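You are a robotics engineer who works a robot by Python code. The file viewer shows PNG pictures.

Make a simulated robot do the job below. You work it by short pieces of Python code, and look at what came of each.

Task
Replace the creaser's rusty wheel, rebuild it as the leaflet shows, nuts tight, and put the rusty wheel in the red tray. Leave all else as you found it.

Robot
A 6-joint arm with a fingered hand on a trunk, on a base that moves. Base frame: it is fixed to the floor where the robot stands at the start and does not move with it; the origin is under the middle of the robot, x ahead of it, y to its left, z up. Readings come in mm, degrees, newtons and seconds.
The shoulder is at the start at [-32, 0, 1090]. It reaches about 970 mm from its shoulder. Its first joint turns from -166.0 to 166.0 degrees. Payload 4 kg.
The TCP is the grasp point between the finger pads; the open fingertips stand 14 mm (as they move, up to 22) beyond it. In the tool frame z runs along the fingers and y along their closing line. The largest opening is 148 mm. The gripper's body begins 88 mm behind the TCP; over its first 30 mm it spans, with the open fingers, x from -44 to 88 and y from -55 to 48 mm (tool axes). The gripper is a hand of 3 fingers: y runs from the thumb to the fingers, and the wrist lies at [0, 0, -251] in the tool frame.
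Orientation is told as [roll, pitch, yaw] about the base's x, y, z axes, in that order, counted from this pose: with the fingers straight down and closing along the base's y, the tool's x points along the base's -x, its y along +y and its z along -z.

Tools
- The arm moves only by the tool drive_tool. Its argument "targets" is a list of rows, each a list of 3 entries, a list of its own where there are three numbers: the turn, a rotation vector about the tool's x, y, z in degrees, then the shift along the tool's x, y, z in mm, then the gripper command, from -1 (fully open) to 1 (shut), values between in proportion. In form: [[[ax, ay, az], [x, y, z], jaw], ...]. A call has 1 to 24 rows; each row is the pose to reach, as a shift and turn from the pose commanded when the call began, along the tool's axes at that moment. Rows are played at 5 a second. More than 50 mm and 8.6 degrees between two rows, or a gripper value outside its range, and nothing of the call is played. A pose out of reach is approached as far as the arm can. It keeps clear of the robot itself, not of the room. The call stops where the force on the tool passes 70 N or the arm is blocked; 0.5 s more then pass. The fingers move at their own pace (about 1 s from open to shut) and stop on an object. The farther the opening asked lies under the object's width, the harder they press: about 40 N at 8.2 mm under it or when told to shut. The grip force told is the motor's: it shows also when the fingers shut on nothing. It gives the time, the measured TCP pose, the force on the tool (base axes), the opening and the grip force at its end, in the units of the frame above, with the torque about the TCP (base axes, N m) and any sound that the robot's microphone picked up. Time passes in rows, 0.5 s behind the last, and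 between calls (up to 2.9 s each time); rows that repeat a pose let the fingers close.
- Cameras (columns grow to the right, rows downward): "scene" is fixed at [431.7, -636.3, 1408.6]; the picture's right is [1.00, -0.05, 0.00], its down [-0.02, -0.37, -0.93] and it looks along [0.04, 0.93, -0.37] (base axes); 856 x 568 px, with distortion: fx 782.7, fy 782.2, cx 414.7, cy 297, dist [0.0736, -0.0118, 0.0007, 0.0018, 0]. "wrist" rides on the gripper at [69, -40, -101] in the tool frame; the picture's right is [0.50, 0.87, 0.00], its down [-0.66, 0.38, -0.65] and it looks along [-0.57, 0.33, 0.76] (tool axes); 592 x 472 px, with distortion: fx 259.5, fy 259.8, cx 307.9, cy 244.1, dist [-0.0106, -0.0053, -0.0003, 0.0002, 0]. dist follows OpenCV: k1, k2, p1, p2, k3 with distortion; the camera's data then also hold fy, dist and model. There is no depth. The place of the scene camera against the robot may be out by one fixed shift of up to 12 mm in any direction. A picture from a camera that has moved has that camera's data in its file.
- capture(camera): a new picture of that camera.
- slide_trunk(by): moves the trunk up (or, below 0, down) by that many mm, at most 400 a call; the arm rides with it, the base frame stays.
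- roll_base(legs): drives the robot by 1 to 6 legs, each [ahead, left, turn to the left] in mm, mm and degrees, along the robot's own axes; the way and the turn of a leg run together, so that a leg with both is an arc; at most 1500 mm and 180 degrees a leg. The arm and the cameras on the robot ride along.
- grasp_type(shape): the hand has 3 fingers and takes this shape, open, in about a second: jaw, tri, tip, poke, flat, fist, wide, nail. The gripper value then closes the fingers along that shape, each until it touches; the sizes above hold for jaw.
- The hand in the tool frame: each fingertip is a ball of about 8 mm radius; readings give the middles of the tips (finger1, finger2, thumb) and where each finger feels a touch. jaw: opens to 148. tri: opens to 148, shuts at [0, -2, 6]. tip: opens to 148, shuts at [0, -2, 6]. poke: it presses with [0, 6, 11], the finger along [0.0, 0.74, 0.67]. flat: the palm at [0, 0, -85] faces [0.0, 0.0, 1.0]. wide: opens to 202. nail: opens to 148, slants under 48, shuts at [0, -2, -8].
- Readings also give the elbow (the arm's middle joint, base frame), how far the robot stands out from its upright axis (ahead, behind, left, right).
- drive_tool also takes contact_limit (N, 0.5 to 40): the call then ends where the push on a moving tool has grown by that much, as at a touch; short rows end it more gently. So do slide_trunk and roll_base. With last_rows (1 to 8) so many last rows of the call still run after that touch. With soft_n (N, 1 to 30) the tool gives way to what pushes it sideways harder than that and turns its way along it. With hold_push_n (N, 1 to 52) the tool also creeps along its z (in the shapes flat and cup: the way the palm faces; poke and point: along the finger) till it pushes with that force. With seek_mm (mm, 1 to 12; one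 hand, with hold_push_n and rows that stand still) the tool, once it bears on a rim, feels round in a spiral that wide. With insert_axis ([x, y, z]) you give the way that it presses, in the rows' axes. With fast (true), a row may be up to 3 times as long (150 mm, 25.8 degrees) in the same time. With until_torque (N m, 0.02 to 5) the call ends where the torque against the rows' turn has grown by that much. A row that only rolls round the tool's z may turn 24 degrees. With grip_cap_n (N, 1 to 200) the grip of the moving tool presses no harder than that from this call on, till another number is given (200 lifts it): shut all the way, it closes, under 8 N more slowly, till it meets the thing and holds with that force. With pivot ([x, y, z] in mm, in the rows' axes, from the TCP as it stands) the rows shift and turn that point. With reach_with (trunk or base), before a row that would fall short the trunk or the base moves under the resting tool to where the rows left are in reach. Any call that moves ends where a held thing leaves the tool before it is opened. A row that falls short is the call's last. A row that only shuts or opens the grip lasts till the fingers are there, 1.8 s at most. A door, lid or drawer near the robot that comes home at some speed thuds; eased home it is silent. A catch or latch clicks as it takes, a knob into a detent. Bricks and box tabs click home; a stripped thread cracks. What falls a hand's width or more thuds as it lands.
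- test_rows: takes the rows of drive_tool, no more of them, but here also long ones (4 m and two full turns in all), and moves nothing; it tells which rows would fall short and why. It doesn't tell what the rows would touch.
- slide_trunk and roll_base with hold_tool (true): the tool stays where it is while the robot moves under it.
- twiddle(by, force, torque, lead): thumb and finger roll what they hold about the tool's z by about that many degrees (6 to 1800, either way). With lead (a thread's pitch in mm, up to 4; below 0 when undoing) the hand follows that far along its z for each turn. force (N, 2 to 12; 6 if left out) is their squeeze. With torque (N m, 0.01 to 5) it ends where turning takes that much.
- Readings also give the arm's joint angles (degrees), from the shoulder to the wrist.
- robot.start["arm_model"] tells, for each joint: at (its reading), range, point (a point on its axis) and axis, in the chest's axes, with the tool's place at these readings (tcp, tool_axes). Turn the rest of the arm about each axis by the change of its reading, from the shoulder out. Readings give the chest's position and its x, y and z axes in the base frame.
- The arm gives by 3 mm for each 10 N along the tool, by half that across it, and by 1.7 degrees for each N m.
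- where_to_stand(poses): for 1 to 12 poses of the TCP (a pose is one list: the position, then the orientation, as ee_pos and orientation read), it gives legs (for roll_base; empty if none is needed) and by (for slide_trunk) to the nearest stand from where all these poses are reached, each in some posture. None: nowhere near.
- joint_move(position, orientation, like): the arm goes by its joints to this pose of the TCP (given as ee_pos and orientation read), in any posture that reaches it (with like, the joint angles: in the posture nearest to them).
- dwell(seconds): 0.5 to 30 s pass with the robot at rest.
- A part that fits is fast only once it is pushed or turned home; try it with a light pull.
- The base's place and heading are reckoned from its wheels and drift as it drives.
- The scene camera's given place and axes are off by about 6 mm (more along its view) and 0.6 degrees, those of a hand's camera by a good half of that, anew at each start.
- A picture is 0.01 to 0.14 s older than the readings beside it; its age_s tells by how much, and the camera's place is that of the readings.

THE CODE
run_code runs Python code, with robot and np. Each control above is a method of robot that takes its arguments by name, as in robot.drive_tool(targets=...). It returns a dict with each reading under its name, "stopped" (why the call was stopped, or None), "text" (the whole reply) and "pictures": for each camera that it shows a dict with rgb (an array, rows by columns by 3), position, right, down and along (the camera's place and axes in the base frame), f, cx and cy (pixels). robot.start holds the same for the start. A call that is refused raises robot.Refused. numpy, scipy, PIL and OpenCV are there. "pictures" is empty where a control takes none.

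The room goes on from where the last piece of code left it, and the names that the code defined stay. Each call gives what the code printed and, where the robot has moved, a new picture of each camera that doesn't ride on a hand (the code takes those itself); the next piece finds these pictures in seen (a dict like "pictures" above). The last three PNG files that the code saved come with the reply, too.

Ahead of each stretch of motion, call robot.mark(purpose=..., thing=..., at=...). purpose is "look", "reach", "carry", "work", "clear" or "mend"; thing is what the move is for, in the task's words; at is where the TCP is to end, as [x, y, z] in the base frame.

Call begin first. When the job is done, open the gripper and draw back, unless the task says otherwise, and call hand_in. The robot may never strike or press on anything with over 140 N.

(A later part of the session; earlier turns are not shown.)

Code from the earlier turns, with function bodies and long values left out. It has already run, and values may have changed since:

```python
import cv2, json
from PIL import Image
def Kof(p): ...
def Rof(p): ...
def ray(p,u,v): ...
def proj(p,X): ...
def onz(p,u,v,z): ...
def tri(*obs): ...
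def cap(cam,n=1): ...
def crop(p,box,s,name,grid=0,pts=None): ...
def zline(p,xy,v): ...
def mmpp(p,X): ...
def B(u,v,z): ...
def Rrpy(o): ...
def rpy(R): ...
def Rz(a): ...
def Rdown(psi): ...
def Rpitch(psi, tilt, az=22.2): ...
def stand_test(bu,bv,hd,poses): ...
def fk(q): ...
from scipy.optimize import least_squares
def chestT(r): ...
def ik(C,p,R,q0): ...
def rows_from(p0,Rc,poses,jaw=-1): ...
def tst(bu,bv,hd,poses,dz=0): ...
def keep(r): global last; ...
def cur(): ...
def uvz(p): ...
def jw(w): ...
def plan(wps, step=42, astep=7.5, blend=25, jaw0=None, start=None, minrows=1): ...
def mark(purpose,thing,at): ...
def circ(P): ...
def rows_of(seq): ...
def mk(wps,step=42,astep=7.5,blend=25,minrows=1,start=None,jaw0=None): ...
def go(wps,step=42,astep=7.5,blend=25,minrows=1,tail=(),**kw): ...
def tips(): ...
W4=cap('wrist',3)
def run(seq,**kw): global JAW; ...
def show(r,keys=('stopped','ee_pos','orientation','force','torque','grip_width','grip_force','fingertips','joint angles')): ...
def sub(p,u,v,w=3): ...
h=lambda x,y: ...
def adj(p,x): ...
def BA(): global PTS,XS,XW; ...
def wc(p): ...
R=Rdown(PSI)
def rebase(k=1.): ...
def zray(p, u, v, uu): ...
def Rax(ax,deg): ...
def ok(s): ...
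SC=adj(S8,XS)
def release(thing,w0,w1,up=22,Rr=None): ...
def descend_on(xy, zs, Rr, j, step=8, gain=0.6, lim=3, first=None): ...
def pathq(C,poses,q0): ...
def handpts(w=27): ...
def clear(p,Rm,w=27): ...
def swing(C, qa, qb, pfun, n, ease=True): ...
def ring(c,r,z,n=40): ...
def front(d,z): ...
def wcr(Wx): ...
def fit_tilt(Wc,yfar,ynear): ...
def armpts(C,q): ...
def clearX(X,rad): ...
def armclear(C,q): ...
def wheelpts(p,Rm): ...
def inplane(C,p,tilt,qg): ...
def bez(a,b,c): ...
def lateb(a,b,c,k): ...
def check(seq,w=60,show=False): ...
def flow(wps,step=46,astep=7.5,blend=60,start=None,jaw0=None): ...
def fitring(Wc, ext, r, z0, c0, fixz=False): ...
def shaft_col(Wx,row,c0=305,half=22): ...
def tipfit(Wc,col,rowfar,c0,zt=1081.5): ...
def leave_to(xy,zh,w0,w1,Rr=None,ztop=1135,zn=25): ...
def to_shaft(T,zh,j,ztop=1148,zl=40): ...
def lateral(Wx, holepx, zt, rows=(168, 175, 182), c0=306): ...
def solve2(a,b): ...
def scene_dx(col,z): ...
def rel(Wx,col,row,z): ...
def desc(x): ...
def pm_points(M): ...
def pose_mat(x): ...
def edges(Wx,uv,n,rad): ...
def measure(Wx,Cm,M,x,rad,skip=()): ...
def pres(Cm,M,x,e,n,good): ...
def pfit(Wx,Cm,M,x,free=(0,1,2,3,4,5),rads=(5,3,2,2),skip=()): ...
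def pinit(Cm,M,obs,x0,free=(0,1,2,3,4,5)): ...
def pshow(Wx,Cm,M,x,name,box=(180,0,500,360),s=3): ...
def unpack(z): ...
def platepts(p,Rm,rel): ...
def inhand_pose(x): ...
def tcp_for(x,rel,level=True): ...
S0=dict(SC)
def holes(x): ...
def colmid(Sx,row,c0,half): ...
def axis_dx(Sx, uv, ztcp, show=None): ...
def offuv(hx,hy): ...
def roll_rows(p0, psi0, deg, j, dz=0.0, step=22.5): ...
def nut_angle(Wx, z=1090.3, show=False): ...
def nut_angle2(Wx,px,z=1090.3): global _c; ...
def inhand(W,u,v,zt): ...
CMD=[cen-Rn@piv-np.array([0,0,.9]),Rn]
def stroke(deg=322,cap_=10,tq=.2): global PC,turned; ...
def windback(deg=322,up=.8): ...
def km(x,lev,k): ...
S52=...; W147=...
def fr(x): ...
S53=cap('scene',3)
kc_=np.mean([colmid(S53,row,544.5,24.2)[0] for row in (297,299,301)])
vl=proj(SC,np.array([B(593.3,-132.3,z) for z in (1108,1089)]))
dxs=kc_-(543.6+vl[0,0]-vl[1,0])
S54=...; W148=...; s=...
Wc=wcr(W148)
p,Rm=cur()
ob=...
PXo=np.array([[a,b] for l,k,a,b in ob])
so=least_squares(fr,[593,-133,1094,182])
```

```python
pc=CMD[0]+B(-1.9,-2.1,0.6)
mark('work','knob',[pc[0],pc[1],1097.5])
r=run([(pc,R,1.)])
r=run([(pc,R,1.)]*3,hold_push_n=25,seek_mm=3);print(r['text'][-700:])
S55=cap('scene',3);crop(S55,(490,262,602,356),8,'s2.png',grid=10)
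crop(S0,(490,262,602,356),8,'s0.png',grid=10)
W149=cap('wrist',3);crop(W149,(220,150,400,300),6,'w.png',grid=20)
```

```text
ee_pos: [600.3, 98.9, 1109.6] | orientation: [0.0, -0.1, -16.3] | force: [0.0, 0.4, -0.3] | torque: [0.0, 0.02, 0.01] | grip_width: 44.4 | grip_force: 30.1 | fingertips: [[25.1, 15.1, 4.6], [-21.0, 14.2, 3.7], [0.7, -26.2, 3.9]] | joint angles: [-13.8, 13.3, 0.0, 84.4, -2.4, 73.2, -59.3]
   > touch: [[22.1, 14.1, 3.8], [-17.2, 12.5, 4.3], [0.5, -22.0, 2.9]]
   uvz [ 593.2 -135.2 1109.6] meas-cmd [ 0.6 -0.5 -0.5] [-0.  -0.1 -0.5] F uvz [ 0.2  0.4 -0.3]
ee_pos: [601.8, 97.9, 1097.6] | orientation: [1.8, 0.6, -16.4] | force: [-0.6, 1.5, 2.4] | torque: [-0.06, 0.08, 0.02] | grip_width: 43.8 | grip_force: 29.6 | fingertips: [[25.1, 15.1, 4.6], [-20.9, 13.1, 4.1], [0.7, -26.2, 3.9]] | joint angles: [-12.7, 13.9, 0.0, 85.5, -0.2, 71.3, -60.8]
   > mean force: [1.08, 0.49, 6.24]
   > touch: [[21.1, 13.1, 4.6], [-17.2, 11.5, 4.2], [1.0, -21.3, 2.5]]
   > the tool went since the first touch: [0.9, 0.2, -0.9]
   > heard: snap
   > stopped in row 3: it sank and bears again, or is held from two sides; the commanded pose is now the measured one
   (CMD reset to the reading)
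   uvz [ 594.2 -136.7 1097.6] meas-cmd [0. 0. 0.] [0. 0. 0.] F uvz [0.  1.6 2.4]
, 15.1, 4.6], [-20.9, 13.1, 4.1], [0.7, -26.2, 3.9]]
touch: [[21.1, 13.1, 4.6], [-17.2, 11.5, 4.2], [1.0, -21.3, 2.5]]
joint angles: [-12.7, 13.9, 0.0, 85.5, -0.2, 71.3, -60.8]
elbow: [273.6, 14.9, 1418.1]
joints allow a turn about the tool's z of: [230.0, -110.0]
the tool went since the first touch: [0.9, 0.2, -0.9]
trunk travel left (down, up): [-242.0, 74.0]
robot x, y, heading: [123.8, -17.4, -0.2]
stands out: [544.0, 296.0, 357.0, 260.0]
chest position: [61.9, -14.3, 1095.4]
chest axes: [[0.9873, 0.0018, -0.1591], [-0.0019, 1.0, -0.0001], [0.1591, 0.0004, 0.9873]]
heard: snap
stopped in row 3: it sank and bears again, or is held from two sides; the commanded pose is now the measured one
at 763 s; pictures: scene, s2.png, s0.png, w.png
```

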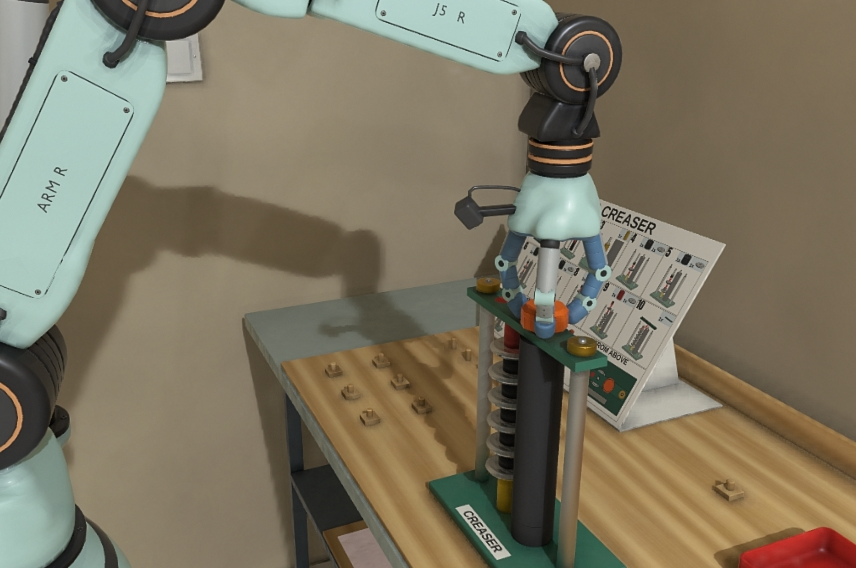

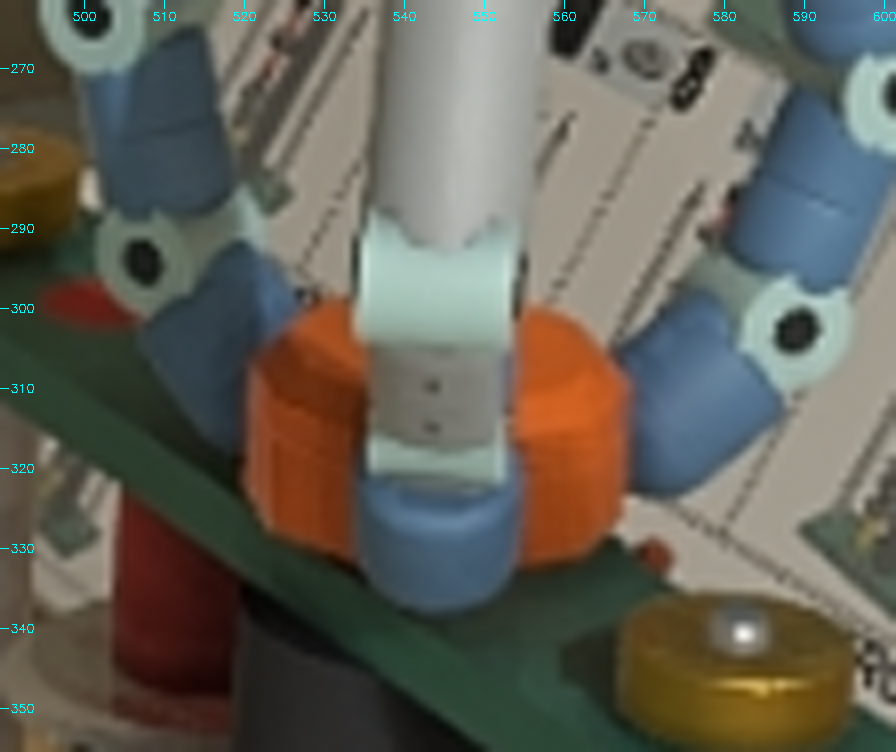

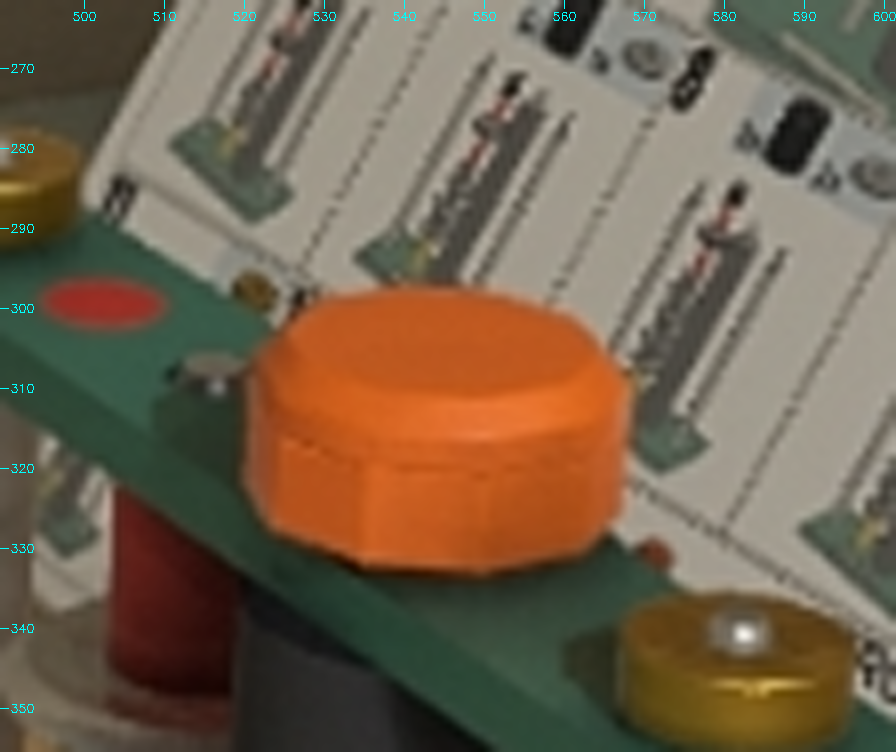

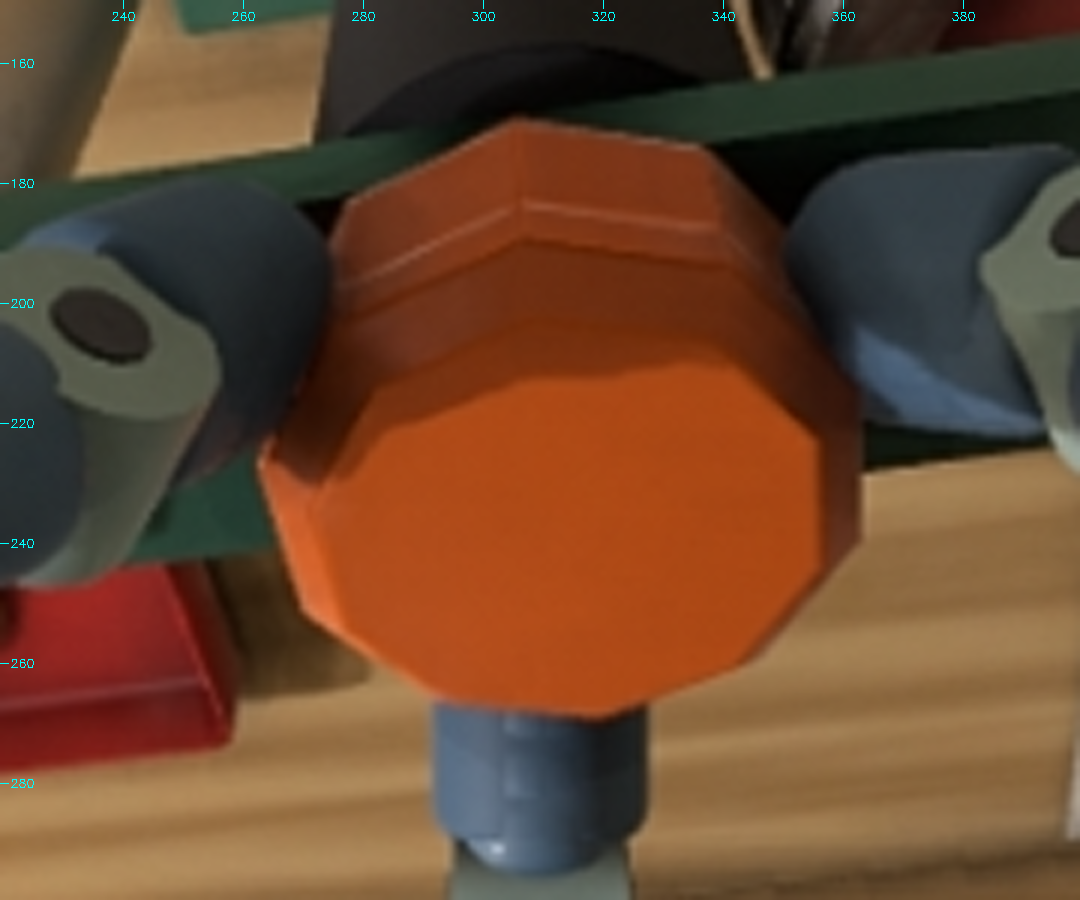

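```python
pz=CMD[0].copy();Rz_=CMD[1].copy()
mark('work','knob',pz+[0,0,2.6])
r=run([(pz+[0,0,1.3],Rz_,1.),(pz+[0,0,2.6],Rz_,1.)]);print(r.get('heard'))
S56=cap('scene',3);crop(S56,(490,262,602,356),8,'s2.png',grid=10)
```

```text
ee_pos: [602.2, 98.0, 1097.9] | orientation: [1.8, 0.6, -16.4] | force: [0.0, 2.8, -4.6] | torque: [-0.06, 0.01, -0.02] | grip_width: 43.8 | grip_force: 30.2 | fingertips: [[25.1, 15.1, 4.6], [-20.9, 13.1, 4.1], [0.7, -26.2, 3.9]] | joint angles: [-12.7, 13.9, 0.0, 85.4, -0.2, 71.4, -60.8]
   > touch: [[22.1, 14.2, 4.1], [-17.1, 12.3, 3.7], [1.5, -22.2, 2.3]]
   uvz [ 594.6 -136.8 1097.9] meas-cmd [ 0.4 -0.1 -2.3] [0. 0. 0.] F uvz [ 1.1  2.6 -4.6]
None
at 764 s; pictures: scene, s2.png
```

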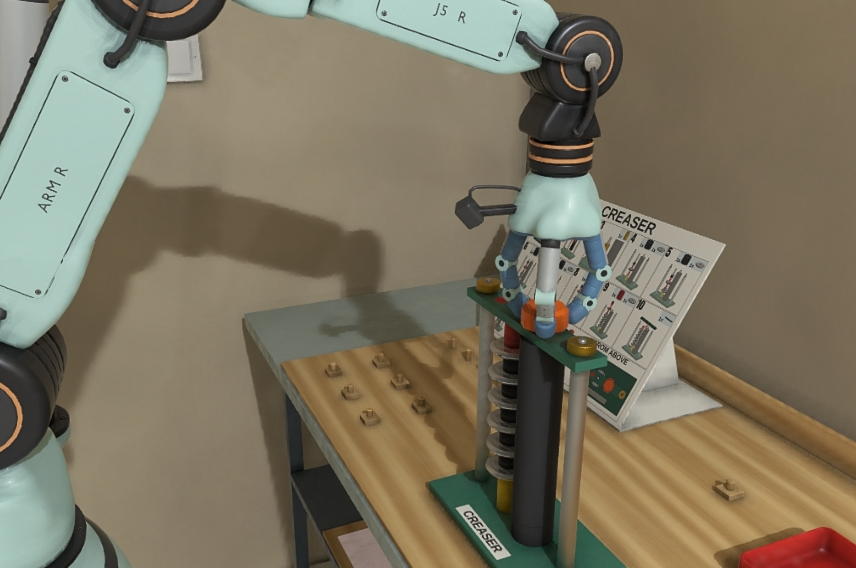

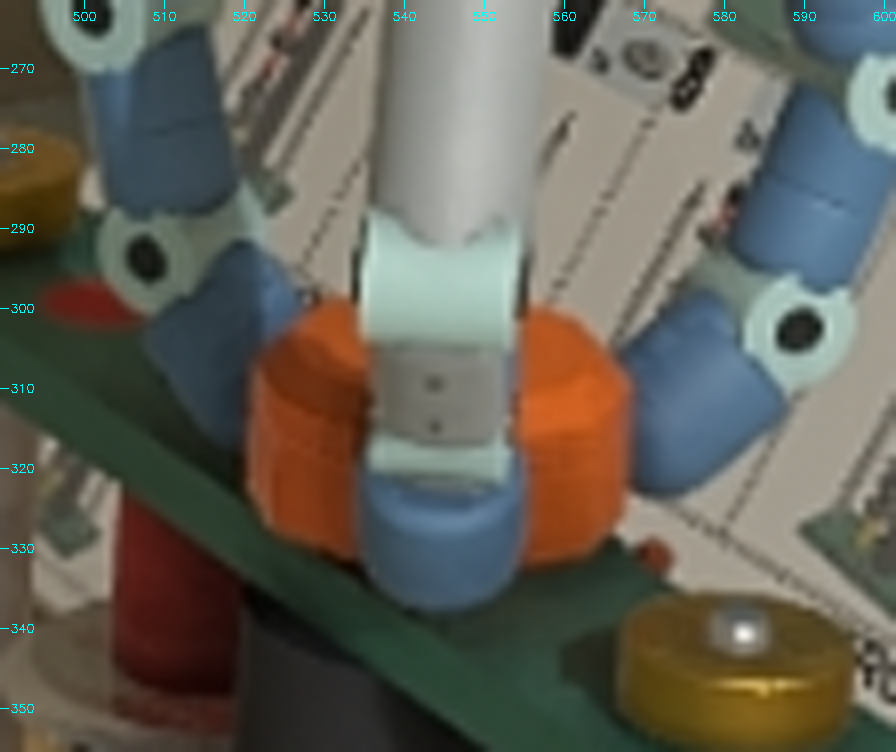

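```python
p0=pz+[0,0,0.8]
pe=B(450,-135,1200)
s=[(p0,Rz_,jw(52)),(p0,Rz_,jw(64))]
s+=flow([(p0+[0,0,55],R,jw(72)),(B(540,-135,1195),R,jw(110)),(pe,R,-1.)],start=(p0,Rz_),jaw0=jw(64),blend=45)
check(s,show=True)
if ok(s):
    mark('clear','knob',pe)
    r=run(s)
    S57=cap('scene',4);W150=cap('wrist',4)
    a=cv2.resize(S0['rgb'][262:568,410:640],None,fx=3,fy=3,interpolation=cv2.INTER_CUBIC);b=cv2.resize(S57['rgb'][262:568,410:640],None,fx=3,fy=3,interpolation=cv2.INTER_CUBIC)
    Image.fromarray(np.hstack([a,b])).save('cmp.png')
    Image.fromarray(cv2.resize(W150['rgb'],None,fx=2,fy=2,interpolation=cv2.INTER_CUBIC)).save('w.png')
    Image.fromarray(S0['rgb']).save('s0.png')
```

```text
[ 594. -137. 1098.] [-13.  14.   0.  85.  -0.  71. -61.] 0.0 (np.float64(0.0), 204)
[ 594. -137. 1098.] [-13.  14.   0.  85.  -0.  71. -61.] 0.0 (np.float64(1.0), 204)
[ 594. -137. 1123.] [-13.  13.   0.  82.  -1.  75. -61.] 0.0 (np.float64(26.0), 229)
[ 578. -136. 1165.] [-14.  10.   0.  80.  -2.  81. -60.] 0.0 (np.float64(61.0), 271)
[ 540. -135. 1189.] [-13.   4.   0.  84.  -2.  83. -61.] 0.0 (np.float64(80.0), 298)
[ 496. -135. 1197.] [-12.  -3.   0.  92.  -2.  82. -62.] 0.0 (np.float64(90.0), 315)
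[ 464. -135. 1199.] [-11.  -8.   0.  97.  -2.  81. -63.] 0.0 (np.float64(100.0), 326)
[ 450. -135. 1200.] [-11. -10.   0. 100.  -2.  81. -63.] 0.0 (np.float64(106.0), 331)
rows 8 least clearance 0.0 ik err 0.0 end q [-11. -10.   0. 100.  -2.  81. -63.]
ee_pos: [467.7, 50.2, 1199.3] | orientation: [0.2, 0.0, -16.2] | force: [-0.3, 0.4, 0.0] | torque: [0.01, -0.01, 0.0] | grip_width: 143.8 | grip_force: 0.1 | fingertips: [[71.6, 40.4, 5.4], [-71.6, 41.0, 5.0], [-0.3, -82.4, 6.3]] | joint angles: [-11.3, -9.9, 0.0, 99.7, -1.5, 81.0, -62.3]
   uvz [ 452.  -130.2 1199.3] meas-cmd [ 2.   4.8 -0.7] [ 0.2 -0.1 -0.4] F uvz [-0.1  0.5  0. ]
at 766 s; pictures: scene, cmp.png, w.png, s0.png
```

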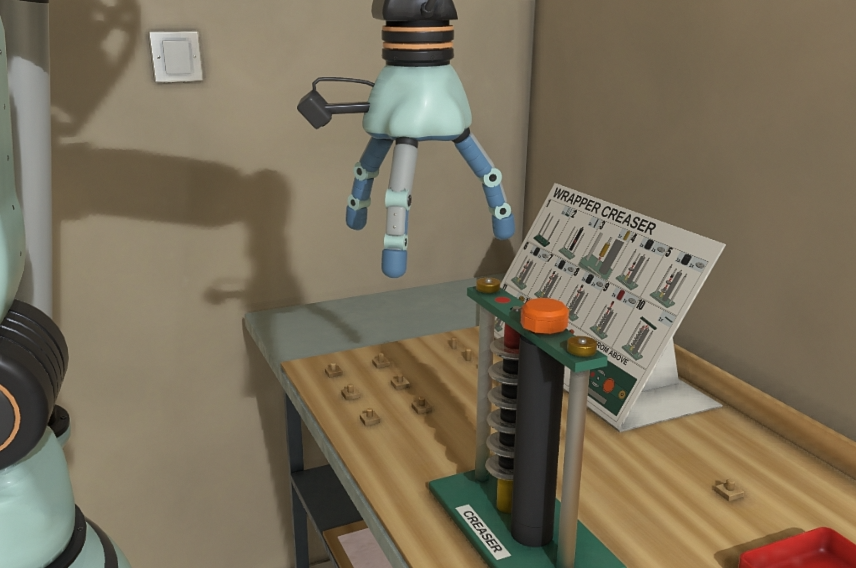

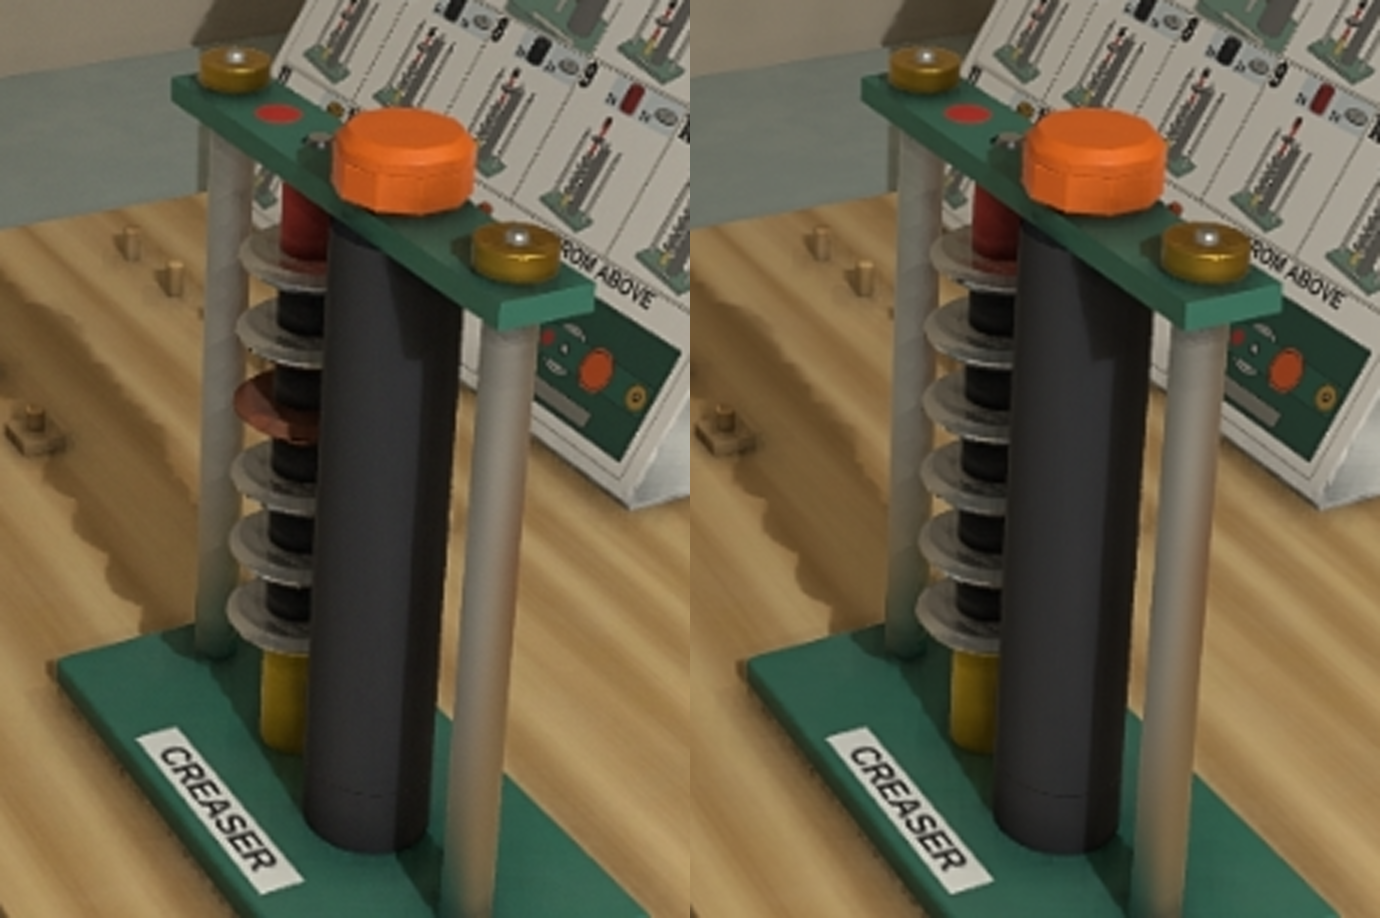

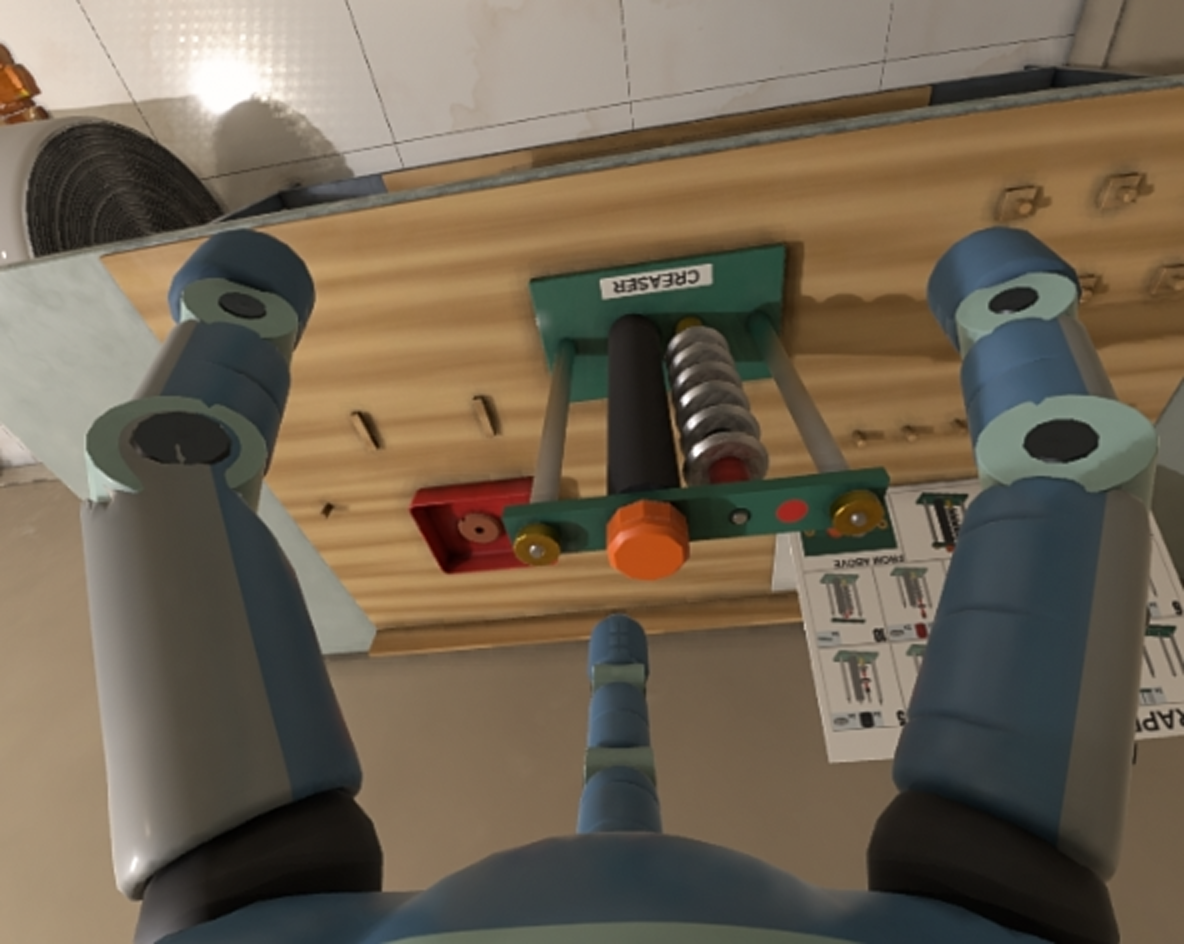

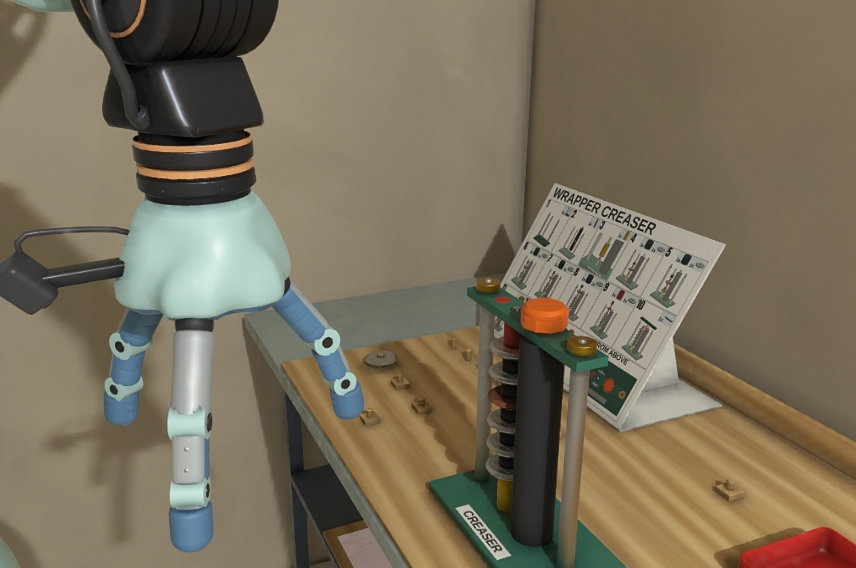

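```python
S58=cap('scene',8)
def cc(p,box,s): return cv2.resize(p['rgb'][box[1]:box[3],box[0]:box[2]],None,fx=s,fy=s,interpolation=cv2.INTER_CUBIC)
bl=(468,270,508,302);br=(562,330,602,362)
Image.fromarray(np.vstack([np.hstack([cc(S0,bl,14),cc(S58,bl,14)]),np.hstack([cc(S0,br,14),cc(S58,br,14)])])).save('nuts.png')
Image.fromarray(cc(S58,(490,175,735,435),5)).save('leaf.png')
for nm_,b_ in (('left',(476,276,501,294)),('right',(566,334,598,358)),('knob',(519,296,570,335))):
    A_=cv2.cvtColor(S0['rgb'],cv2.COLOR_RGB2GRAY).astype(np.float32)[b_[1]-3:b_[3]+3,b_[0]-3:b_[2]+3];B_=cv2.cvtColor(S58['rgb'],cv2.COLOR_RGB2GRAY).astype(np.float32)[b_[1]-3:b_[3]+3,b_[0]-3:b_[2]+3]
    M_=np.eye(2,3,dtype=np.float32);c_,M_=cv2.findTransformECC(A_,B_,M_,cv2.MOTION_TRANSLATION);print(nm_,'shift px',np.round(M_[:,2].astype(float),2).tolist(),round(c_,3))
```

```text
left shift px [-0.11, -0.13] 0.989
right shift px [-0.1, 0.05] 0.996
knob shift px [0.04, 0.1] 0.999
at 766 s; pictures: nuts.png, leaf.png
```

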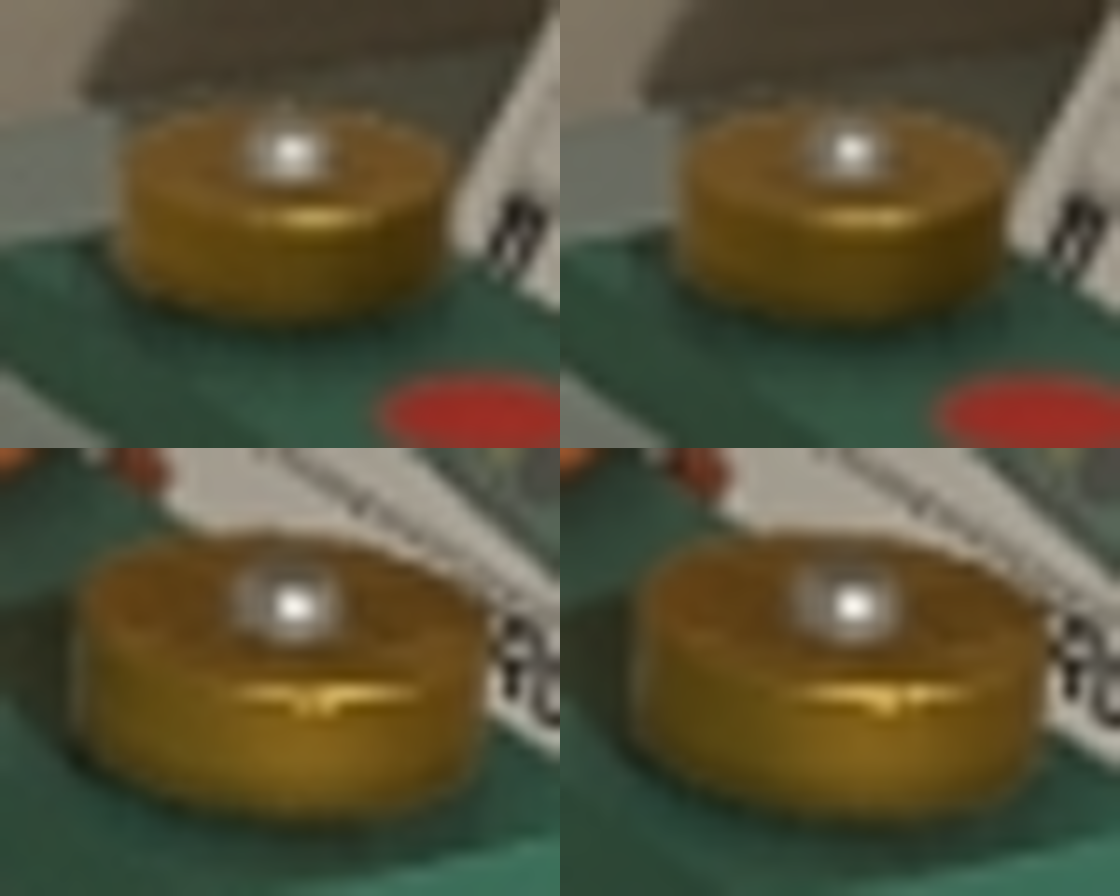

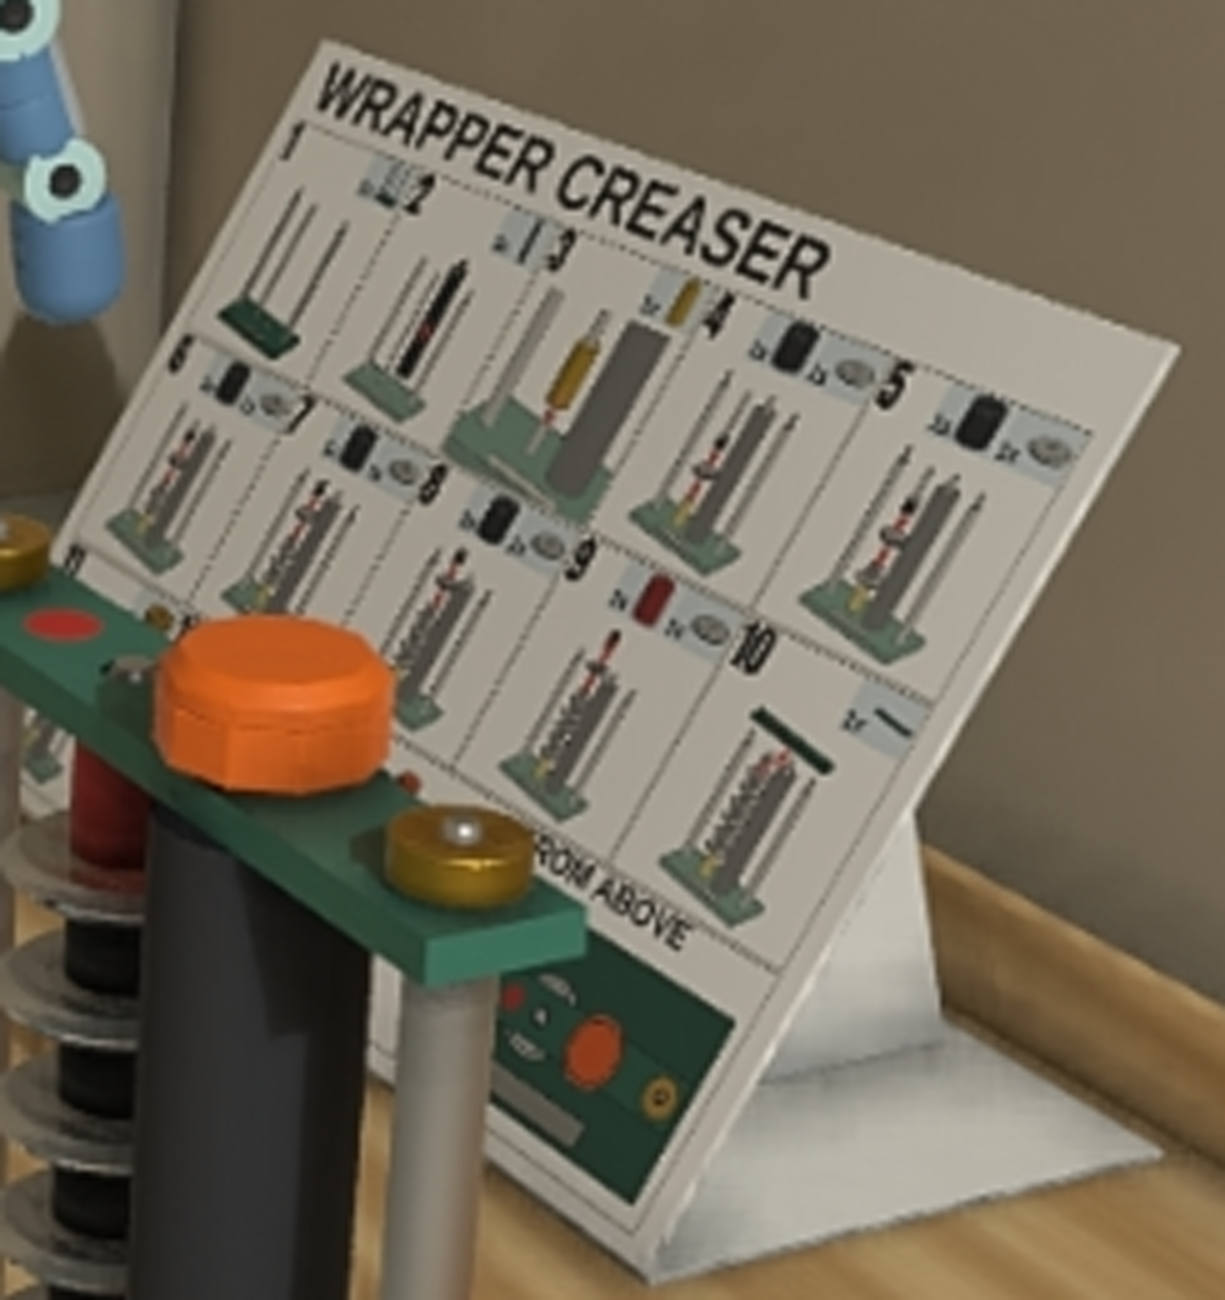

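Request:
hand_in()

```text
Handed in.
```

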